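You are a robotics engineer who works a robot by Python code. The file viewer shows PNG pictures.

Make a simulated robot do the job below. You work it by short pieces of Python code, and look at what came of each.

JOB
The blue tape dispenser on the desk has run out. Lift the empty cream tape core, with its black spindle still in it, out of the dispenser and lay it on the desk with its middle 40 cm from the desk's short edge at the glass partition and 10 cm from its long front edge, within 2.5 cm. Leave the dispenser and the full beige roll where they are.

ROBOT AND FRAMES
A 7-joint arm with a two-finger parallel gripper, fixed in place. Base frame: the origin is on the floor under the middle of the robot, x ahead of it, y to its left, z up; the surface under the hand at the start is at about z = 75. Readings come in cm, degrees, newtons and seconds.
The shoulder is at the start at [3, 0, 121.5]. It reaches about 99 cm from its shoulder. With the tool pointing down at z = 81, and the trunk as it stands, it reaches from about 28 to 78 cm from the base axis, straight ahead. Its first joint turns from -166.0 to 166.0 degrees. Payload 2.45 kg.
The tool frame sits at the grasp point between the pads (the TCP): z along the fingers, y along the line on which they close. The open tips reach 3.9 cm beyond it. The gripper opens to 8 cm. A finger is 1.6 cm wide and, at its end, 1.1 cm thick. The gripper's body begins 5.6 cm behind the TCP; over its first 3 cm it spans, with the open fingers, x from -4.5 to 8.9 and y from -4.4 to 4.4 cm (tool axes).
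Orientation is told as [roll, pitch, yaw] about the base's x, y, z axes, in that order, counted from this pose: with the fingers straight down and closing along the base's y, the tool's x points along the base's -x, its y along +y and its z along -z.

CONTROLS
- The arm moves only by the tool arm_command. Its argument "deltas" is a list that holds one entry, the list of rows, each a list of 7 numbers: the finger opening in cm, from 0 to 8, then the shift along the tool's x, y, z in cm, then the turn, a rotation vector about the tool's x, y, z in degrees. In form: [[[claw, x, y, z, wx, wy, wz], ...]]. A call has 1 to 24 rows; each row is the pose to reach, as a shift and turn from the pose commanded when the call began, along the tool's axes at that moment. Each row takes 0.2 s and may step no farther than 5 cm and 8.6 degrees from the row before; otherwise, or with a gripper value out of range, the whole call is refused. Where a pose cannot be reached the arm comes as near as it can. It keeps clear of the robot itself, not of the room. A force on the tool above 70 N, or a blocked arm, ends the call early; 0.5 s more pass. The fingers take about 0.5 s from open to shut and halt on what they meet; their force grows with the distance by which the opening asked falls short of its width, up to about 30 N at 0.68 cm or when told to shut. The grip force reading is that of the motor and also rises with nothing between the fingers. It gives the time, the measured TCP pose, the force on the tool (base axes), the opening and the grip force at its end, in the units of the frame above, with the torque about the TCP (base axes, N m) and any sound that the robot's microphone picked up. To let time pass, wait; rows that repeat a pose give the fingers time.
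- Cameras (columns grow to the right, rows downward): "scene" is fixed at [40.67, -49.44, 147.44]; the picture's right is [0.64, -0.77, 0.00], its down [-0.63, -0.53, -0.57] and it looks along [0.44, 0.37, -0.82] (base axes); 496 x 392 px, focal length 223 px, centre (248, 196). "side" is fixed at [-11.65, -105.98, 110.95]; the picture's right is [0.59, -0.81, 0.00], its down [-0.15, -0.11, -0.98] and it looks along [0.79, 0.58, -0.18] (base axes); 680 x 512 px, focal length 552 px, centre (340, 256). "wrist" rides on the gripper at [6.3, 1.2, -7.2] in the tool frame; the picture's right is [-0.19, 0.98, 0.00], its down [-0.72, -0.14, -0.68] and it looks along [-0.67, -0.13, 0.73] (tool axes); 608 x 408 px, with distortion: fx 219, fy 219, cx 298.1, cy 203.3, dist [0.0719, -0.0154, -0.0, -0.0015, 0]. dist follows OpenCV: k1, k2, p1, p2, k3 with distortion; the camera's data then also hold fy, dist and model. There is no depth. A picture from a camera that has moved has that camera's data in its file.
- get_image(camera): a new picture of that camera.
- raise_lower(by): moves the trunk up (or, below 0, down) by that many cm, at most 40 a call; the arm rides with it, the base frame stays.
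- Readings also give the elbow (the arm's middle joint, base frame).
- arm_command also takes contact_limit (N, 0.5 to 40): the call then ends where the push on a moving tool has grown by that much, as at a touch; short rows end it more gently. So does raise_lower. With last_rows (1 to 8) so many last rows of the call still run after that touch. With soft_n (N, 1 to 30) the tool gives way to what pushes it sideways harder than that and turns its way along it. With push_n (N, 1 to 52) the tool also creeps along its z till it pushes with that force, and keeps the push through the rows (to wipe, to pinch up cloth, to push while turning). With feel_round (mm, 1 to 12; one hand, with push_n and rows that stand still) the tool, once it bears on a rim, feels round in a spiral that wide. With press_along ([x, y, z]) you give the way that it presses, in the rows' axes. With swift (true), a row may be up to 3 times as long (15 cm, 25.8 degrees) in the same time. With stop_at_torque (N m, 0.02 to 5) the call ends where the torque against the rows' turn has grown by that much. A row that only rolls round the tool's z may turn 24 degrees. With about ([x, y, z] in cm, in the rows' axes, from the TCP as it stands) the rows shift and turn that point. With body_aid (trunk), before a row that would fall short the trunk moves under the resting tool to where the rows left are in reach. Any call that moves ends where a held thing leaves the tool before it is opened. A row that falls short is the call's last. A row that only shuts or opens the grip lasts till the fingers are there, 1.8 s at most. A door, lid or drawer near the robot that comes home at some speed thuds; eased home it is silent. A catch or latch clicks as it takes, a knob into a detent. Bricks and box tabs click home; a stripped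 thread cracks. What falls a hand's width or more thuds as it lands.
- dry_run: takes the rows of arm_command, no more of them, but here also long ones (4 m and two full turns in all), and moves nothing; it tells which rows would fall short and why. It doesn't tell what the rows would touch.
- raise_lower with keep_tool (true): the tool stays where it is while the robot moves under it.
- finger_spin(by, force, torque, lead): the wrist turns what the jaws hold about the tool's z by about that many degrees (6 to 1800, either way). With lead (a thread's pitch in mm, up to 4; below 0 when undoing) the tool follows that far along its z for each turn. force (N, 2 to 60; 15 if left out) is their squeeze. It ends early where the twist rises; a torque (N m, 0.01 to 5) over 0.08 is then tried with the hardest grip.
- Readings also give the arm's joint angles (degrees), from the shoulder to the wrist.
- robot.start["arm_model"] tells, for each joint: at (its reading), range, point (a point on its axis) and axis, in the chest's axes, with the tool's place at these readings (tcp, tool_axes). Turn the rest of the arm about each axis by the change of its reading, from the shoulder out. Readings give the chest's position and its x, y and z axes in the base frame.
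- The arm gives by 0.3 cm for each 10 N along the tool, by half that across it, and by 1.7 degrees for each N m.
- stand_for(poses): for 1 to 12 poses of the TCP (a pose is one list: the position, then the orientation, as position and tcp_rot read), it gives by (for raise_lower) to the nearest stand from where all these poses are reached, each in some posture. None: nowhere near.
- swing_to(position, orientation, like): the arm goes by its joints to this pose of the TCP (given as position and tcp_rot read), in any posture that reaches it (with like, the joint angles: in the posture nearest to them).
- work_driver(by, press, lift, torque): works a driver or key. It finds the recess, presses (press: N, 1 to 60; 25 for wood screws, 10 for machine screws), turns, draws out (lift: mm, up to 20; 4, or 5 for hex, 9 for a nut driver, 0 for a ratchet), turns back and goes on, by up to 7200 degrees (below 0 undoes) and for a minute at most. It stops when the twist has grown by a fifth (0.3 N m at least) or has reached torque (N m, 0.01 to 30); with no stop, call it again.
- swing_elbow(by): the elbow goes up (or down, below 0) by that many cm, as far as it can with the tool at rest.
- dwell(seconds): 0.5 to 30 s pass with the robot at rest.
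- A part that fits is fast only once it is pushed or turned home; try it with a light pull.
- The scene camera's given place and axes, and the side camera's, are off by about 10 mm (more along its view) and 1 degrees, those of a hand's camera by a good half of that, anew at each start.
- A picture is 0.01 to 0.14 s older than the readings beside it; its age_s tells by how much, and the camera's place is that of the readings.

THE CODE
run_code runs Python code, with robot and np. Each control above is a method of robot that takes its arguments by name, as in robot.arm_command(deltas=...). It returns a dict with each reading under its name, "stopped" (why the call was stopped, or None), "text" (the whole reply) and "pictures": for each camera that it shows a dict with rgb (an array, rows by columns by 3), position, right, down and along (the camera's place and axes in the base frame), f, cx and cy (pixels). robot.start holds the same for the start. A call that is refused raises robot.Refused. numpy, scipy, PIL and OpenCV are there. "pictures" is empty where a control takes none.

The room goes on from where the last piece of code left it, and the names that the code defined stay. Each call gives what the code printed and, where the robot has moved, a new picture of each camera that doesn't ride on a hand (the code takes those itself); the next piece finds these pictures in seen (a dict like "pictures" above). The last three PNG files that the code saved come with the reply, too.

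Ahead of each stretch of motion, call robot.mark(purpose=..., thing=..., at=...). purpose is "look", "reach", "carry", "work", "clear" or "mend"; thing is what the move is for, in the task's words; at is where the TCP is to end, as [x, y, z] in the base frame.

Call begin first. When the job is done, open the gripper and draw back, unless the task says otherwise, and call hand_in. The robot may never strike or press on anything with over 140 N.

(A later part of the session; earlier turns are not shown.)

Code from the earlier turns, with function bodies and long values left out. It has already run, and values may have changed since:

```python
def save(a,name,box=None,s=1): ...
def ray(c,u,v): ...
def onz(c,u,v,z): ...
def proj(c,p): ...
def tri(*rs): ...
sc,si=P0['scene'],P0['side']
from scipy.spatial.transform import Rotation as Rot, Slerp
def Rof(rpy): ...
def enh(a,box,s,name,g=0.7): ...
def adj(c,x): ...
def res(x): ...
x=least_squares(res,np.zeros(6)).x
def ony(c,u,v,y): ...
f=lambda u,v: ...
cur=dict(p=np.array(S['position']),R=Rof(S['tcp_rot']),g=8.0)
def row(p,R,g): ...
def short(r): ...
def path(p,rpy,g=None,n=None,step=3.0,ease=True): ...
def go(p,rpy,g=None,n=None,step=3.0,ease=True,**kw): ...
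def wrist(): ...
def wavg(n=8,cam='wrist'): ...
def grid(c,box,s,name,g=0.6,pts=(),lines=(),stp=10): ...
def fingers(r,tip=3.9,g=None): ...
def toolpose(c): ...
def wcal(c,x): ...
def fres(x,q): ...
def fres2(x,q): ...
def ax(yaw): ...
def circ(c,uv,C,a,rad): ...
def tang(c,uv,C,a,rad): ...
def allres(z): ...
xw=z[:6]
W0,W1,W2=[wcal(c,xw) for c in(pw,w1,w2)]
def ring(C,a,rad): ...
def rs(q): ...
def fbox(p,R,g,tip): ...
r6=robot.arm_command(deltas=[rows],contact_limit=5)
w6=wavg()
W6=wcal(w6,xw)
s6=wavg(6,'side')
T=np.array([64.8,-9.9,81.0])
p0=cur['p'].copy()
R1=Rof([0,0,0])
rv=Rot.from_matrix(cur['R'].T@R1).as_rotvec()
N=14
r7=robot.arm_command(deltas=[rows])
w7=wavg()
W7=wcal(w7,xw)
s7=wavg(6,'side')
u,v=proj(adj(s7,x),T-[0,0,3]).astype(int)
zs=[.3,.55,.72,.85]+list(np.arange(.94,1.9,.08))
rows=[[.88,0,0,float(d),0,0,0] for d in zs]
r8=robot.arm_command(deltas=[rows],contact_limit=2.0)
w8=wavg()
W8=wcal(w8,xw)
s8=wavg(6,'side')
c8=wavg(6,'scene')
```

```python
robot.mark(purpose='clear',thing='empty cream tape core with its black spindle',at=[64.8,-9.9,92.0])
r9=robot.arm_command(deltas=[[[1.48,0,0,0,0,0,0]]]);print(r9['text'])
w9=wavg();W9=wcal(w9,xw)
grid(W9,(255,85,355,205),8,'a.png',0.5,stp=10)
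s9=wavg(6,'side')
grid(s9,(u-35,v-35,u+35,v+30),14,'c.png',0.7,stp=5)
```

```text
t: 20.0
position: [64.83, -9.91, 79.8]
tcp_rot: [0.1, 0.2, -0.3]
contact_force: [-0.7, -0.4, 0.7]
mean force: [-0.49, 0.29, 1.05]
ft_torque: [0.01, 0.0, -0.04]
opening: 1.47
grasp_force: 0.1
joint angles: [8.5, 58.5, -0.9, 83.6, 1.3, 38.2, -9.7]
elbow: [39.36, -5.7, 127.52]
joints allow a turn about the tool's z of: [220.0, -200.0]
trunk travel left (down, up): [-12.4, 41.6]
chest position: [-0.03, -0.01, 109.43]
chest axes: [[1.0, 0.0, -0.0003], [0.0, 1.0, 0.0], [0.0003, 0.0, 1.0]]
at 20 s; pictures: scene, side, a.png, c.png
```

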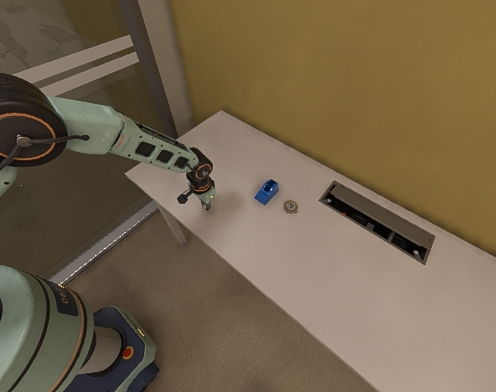

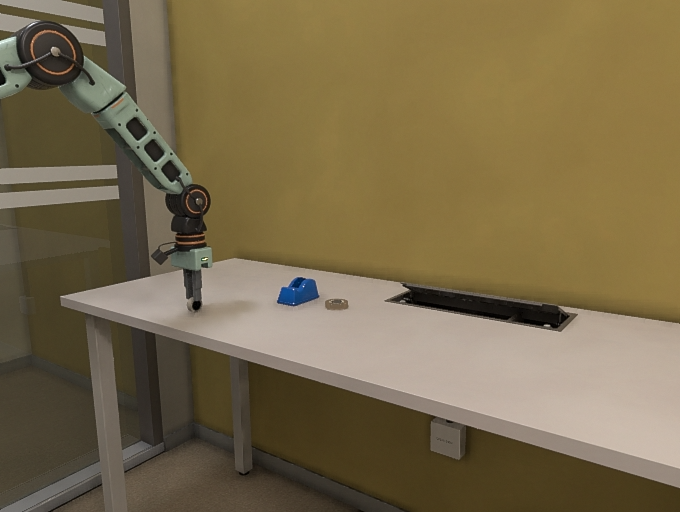

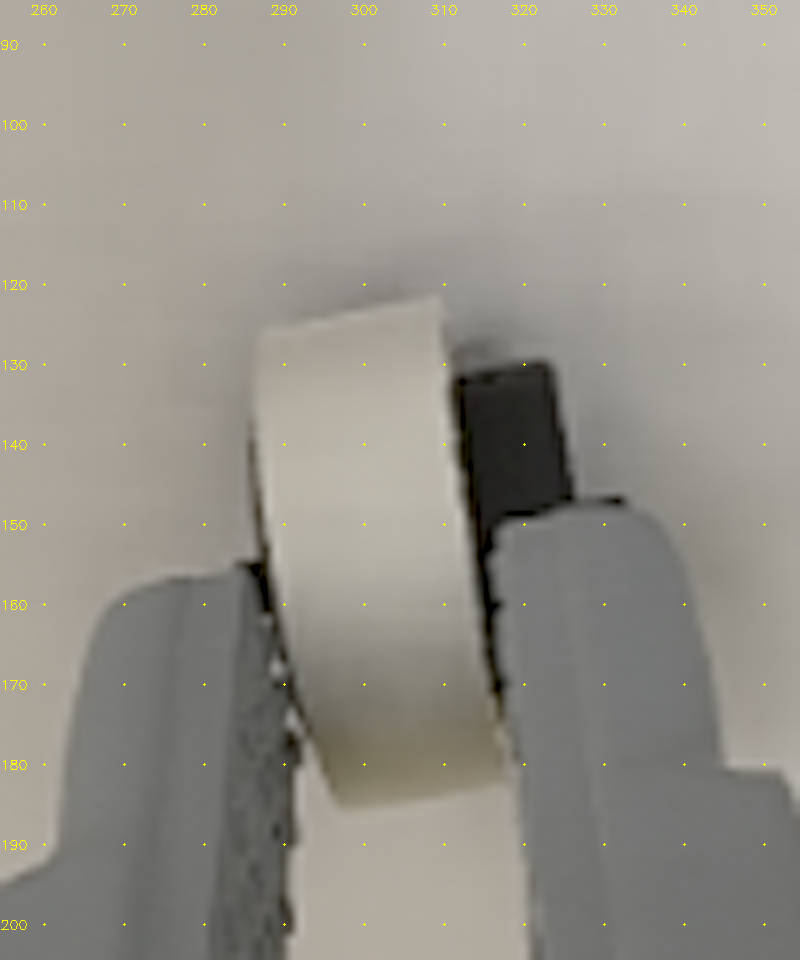

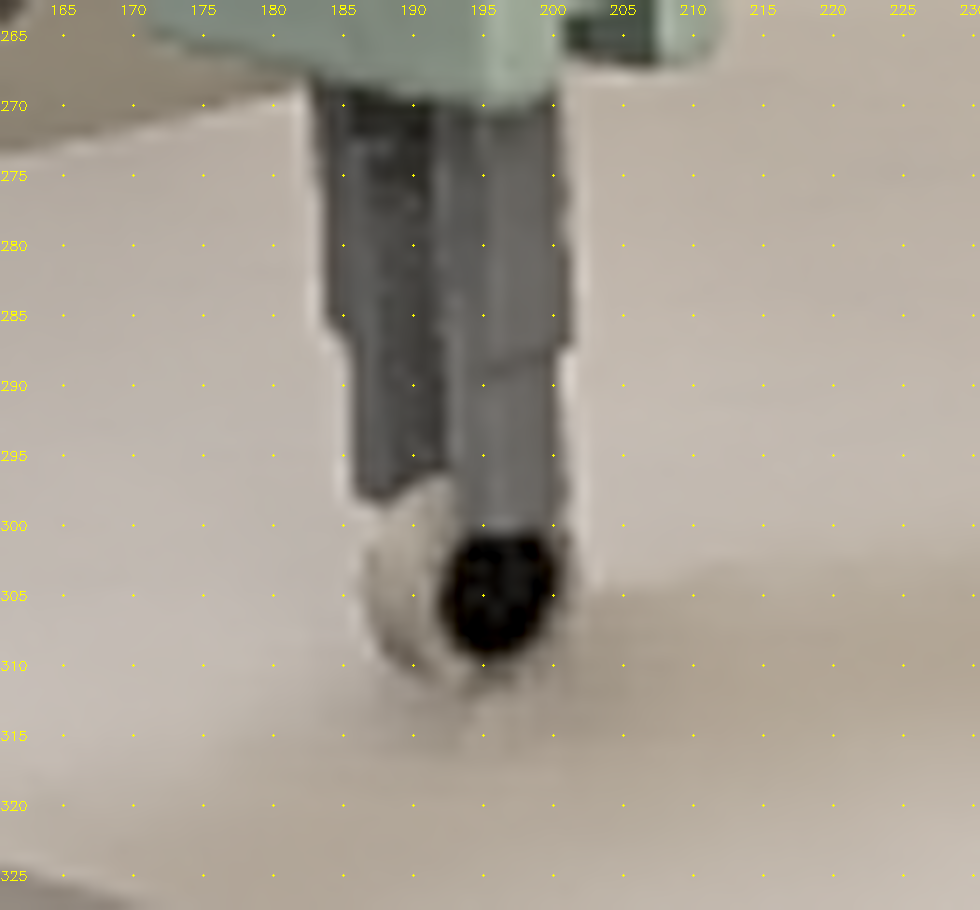

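```python
robot.mark(purpose='clear',thing='empty cream tape core with its black spindle',at=[64.8,-9.9,91.8])
rows=[[g,0,0,-h,0,0,0] for g,h in[(1.48,.15),(1.48,.45),(1.48,1.1),(2.2,2.4),(3.5,4.4),(5,6.8),(6.5,9.2),(8,11),(8,12)]]
r10=robot.arm_command(deltas=[rows]);print(r10['text'])
w10=wavg();W10=wcal(w10,xw)
uu,vv=proj(W10,[64.8,-9.9,76.7]).astype(int)
grid(W10,(uu-45,vv-45,uu+45,vv+45),10,'a.png',0.6,stp=10,pts=[[64.8,-9.9,76.7]])
s10=wavg(6,'side')
grid(s10,(u-35,v-35,u+35,v+30),14,'c.png',0.7,stp=5)
c10=wavg(6,'scene')
grid(c10,(180,185,235,230),18,'b.png',0.7,stp=5)
```

```text
t: 22.5
position: [64.88, -9.91, 91.8]
tcp_rot: [0.0, 0.1, -0.3]
contact_force: [0.8, -0.1, -0.4]
ft_torque: [0.0, -0.01, -0.04]
opening: 7.97
grasp_force: 0.1
joint angles: [8.4, 46.8, -1.0, 85.3, 1.0, 48.0, -9.5]
elbow: [34.82, -5.02, 134.61]
joints allow a turn about the tool's z of: [220.0, -200.0]
trunk travel left (down, up): [-12.4, 41.6]
chest position: [-0.04, -0.01, 109.43]
chest axes: [[1.0, 0.0, -0.0003], [0.0, 1.0, 0.0], [0.0003, 0.0, 1.0]]
at 22 s; pictures: scene, side, a.png, c.png, b.png
```

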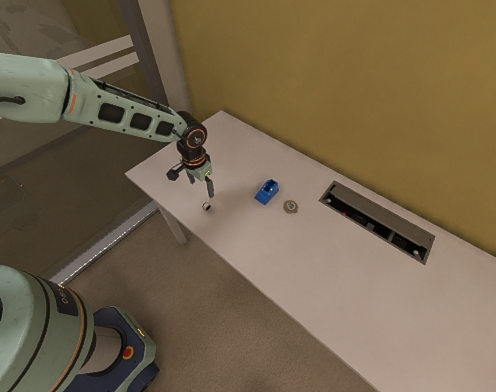

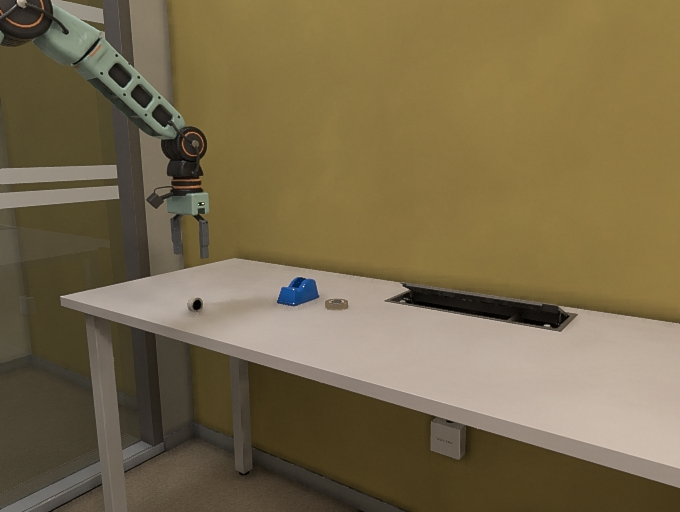

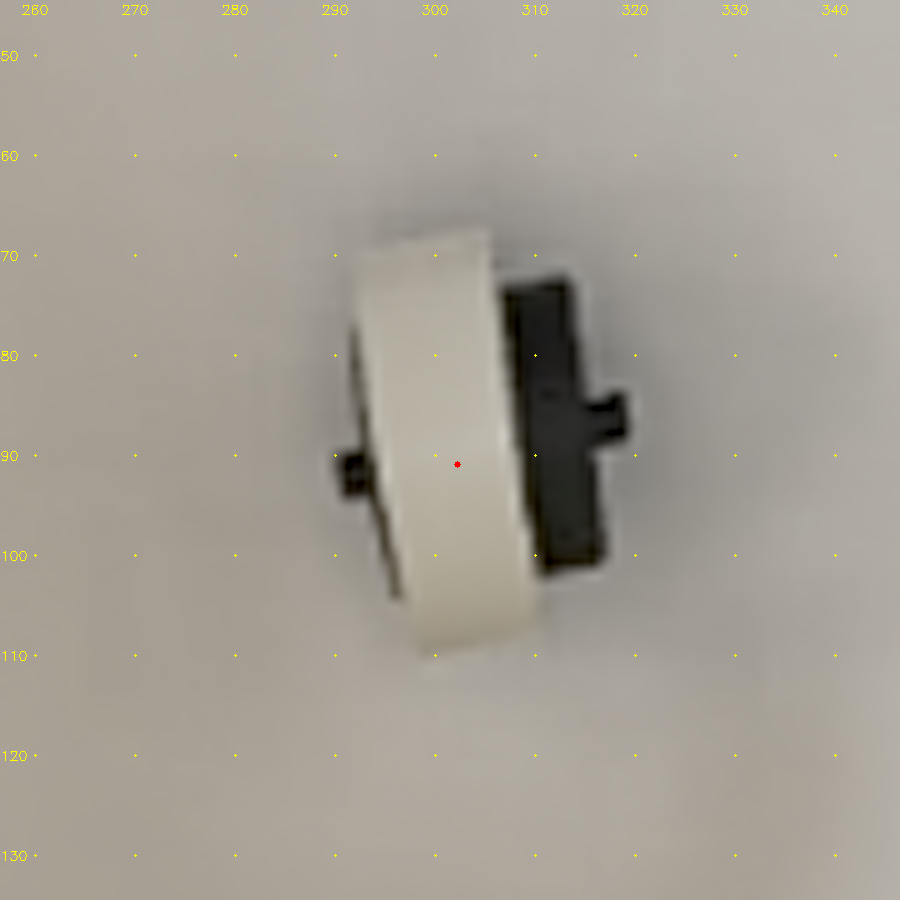

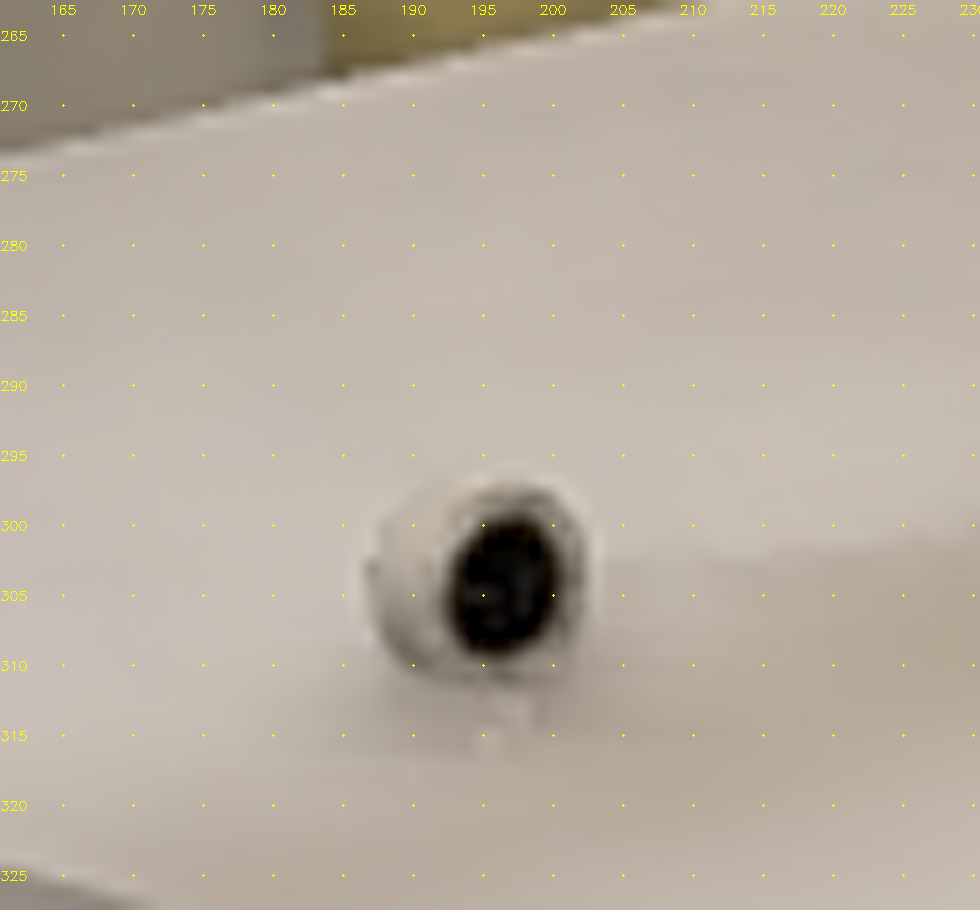

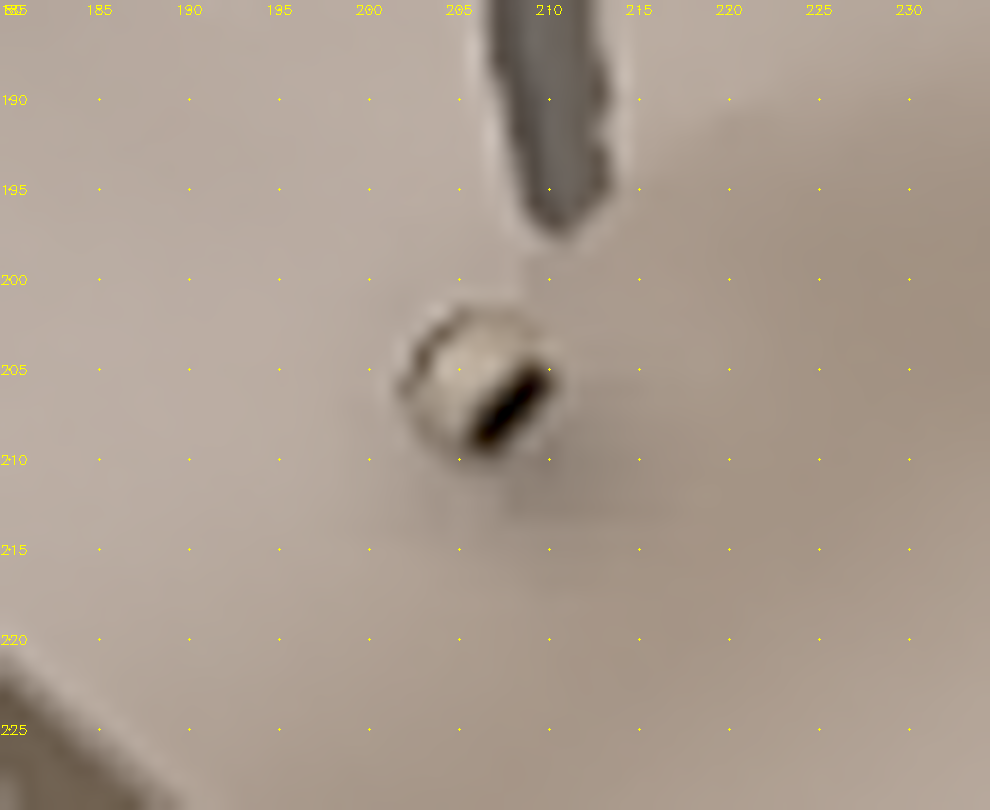

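```python
robot.dwell(seconds=2)
w11=wavg();W11=wcal(w11,xw)
def blob(c):
    g=c['rgb'].mean(2)[55:125,275:335];m=g<45;vv_,uu_=np.nonzero(m);return uu_.mean()+275,vv_.mean()+55,m.sum()
print(blob(w10),blob(w11))
pc=onz(W11,302,89.2,76.67);print('wrist core',pc)
c11=wavg(6,'scene');q=onz(c11,206.3,206,76.67)
A,B,D=onz(c11,125,173.5,75),onz(c11,378,391,75),onz(c11,221.5,110.5,75)
dl=lambda p,a,b:abs((b-a)[0]*(p-a)[1]-(b-a)[1]*(p-a)[0])/np.linalg.norm((b-a)[:2])
print('scene: front',dl(q,A,B),'short',dl(q,A,D))
print('wrist: front',dl(pc,onz(W0,0,84,75),onz(W0,360,0,75)),'short',dl(pc,onz(W0,570.5,0,75),onz(W0,475,199,75)))
s11=wavg(6,'side')
save(np.vstack([si['rgb'][265:320,265:360],s11['rgb'][265:320,265:360]]),'a.png',None,9)
save(w11['rgb'],'b.png',None,2)
```

```text
(np.float64(310.1715328467153), np.float64(87.67883211678833), np.int64(274)) (np.float64(309.94584837545125), np.float64(87.68953068592057), np.int64(277))
wrist core [64.66 -9.89 76.67]
scene: front 10.087892700262111 short 39.1634483984178
wrist: front 10.258313535372526 short 40.020223332471524
at 24 s; pictures: scene, side, a.png, b.png
```

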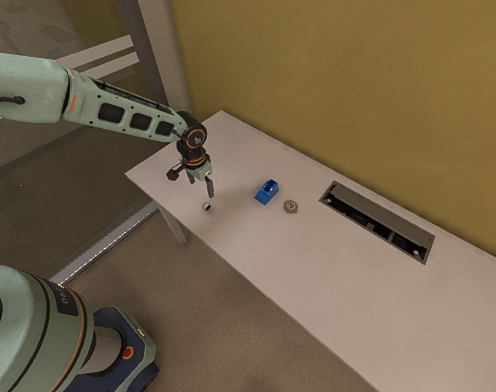

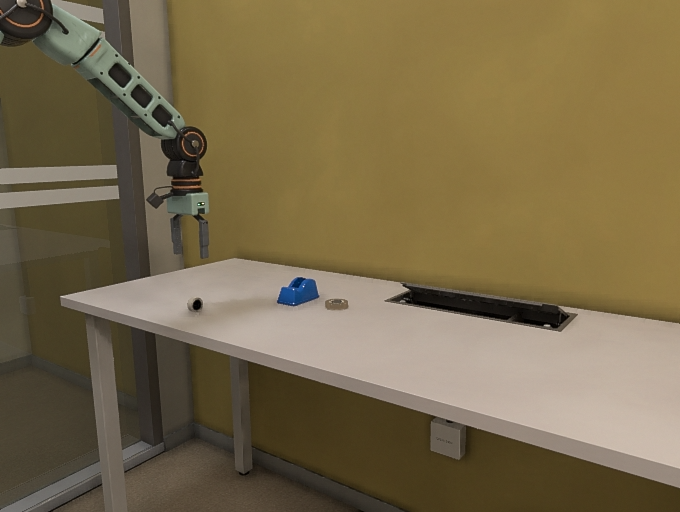

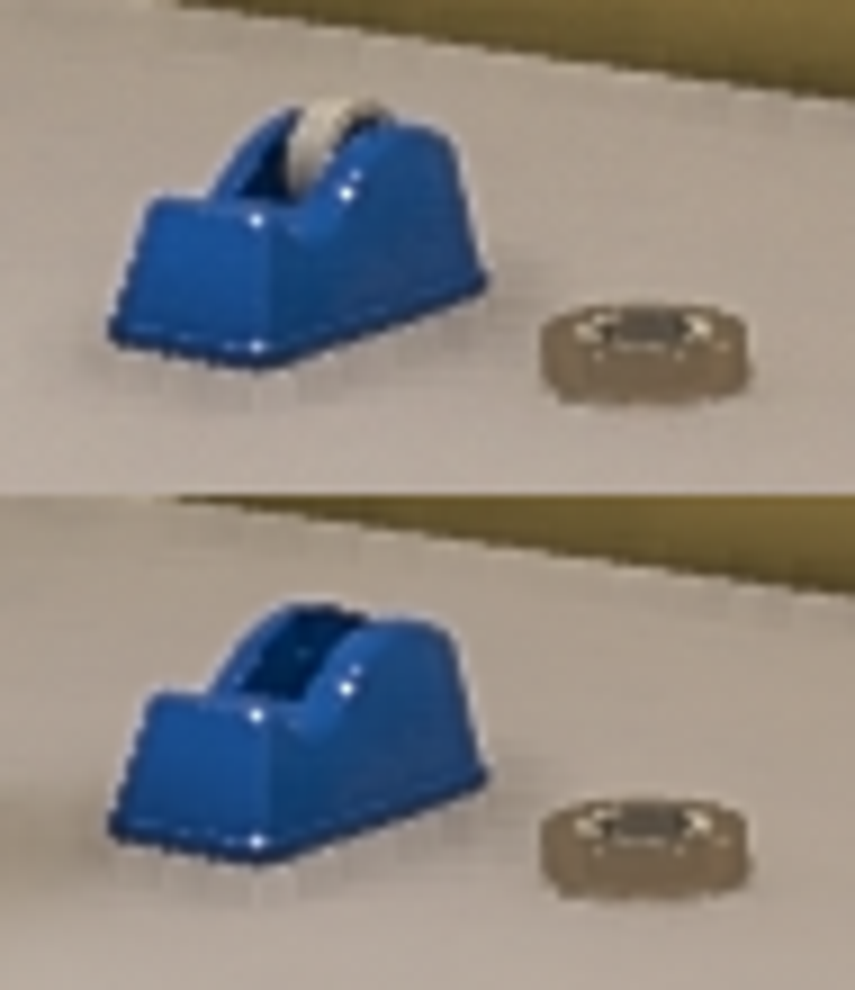

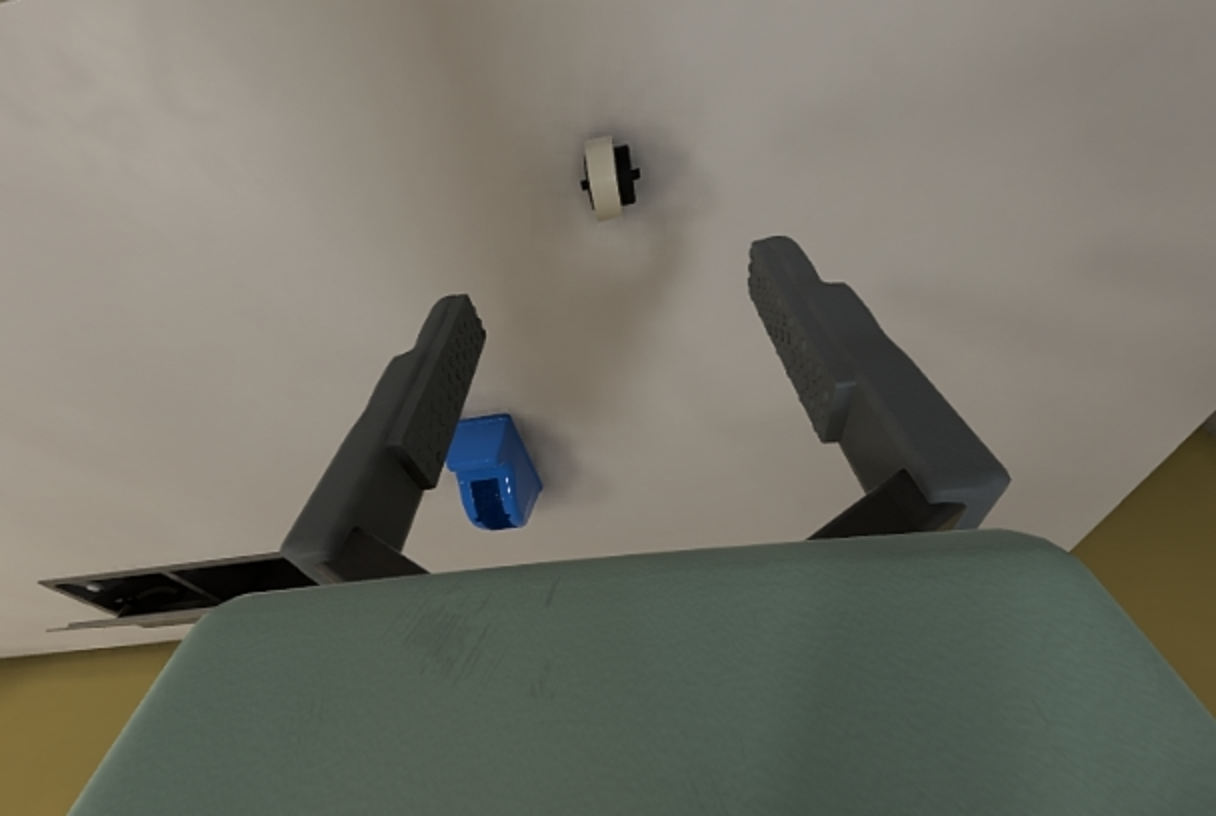

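Request:
hand_in()

```text
Handed in.
```

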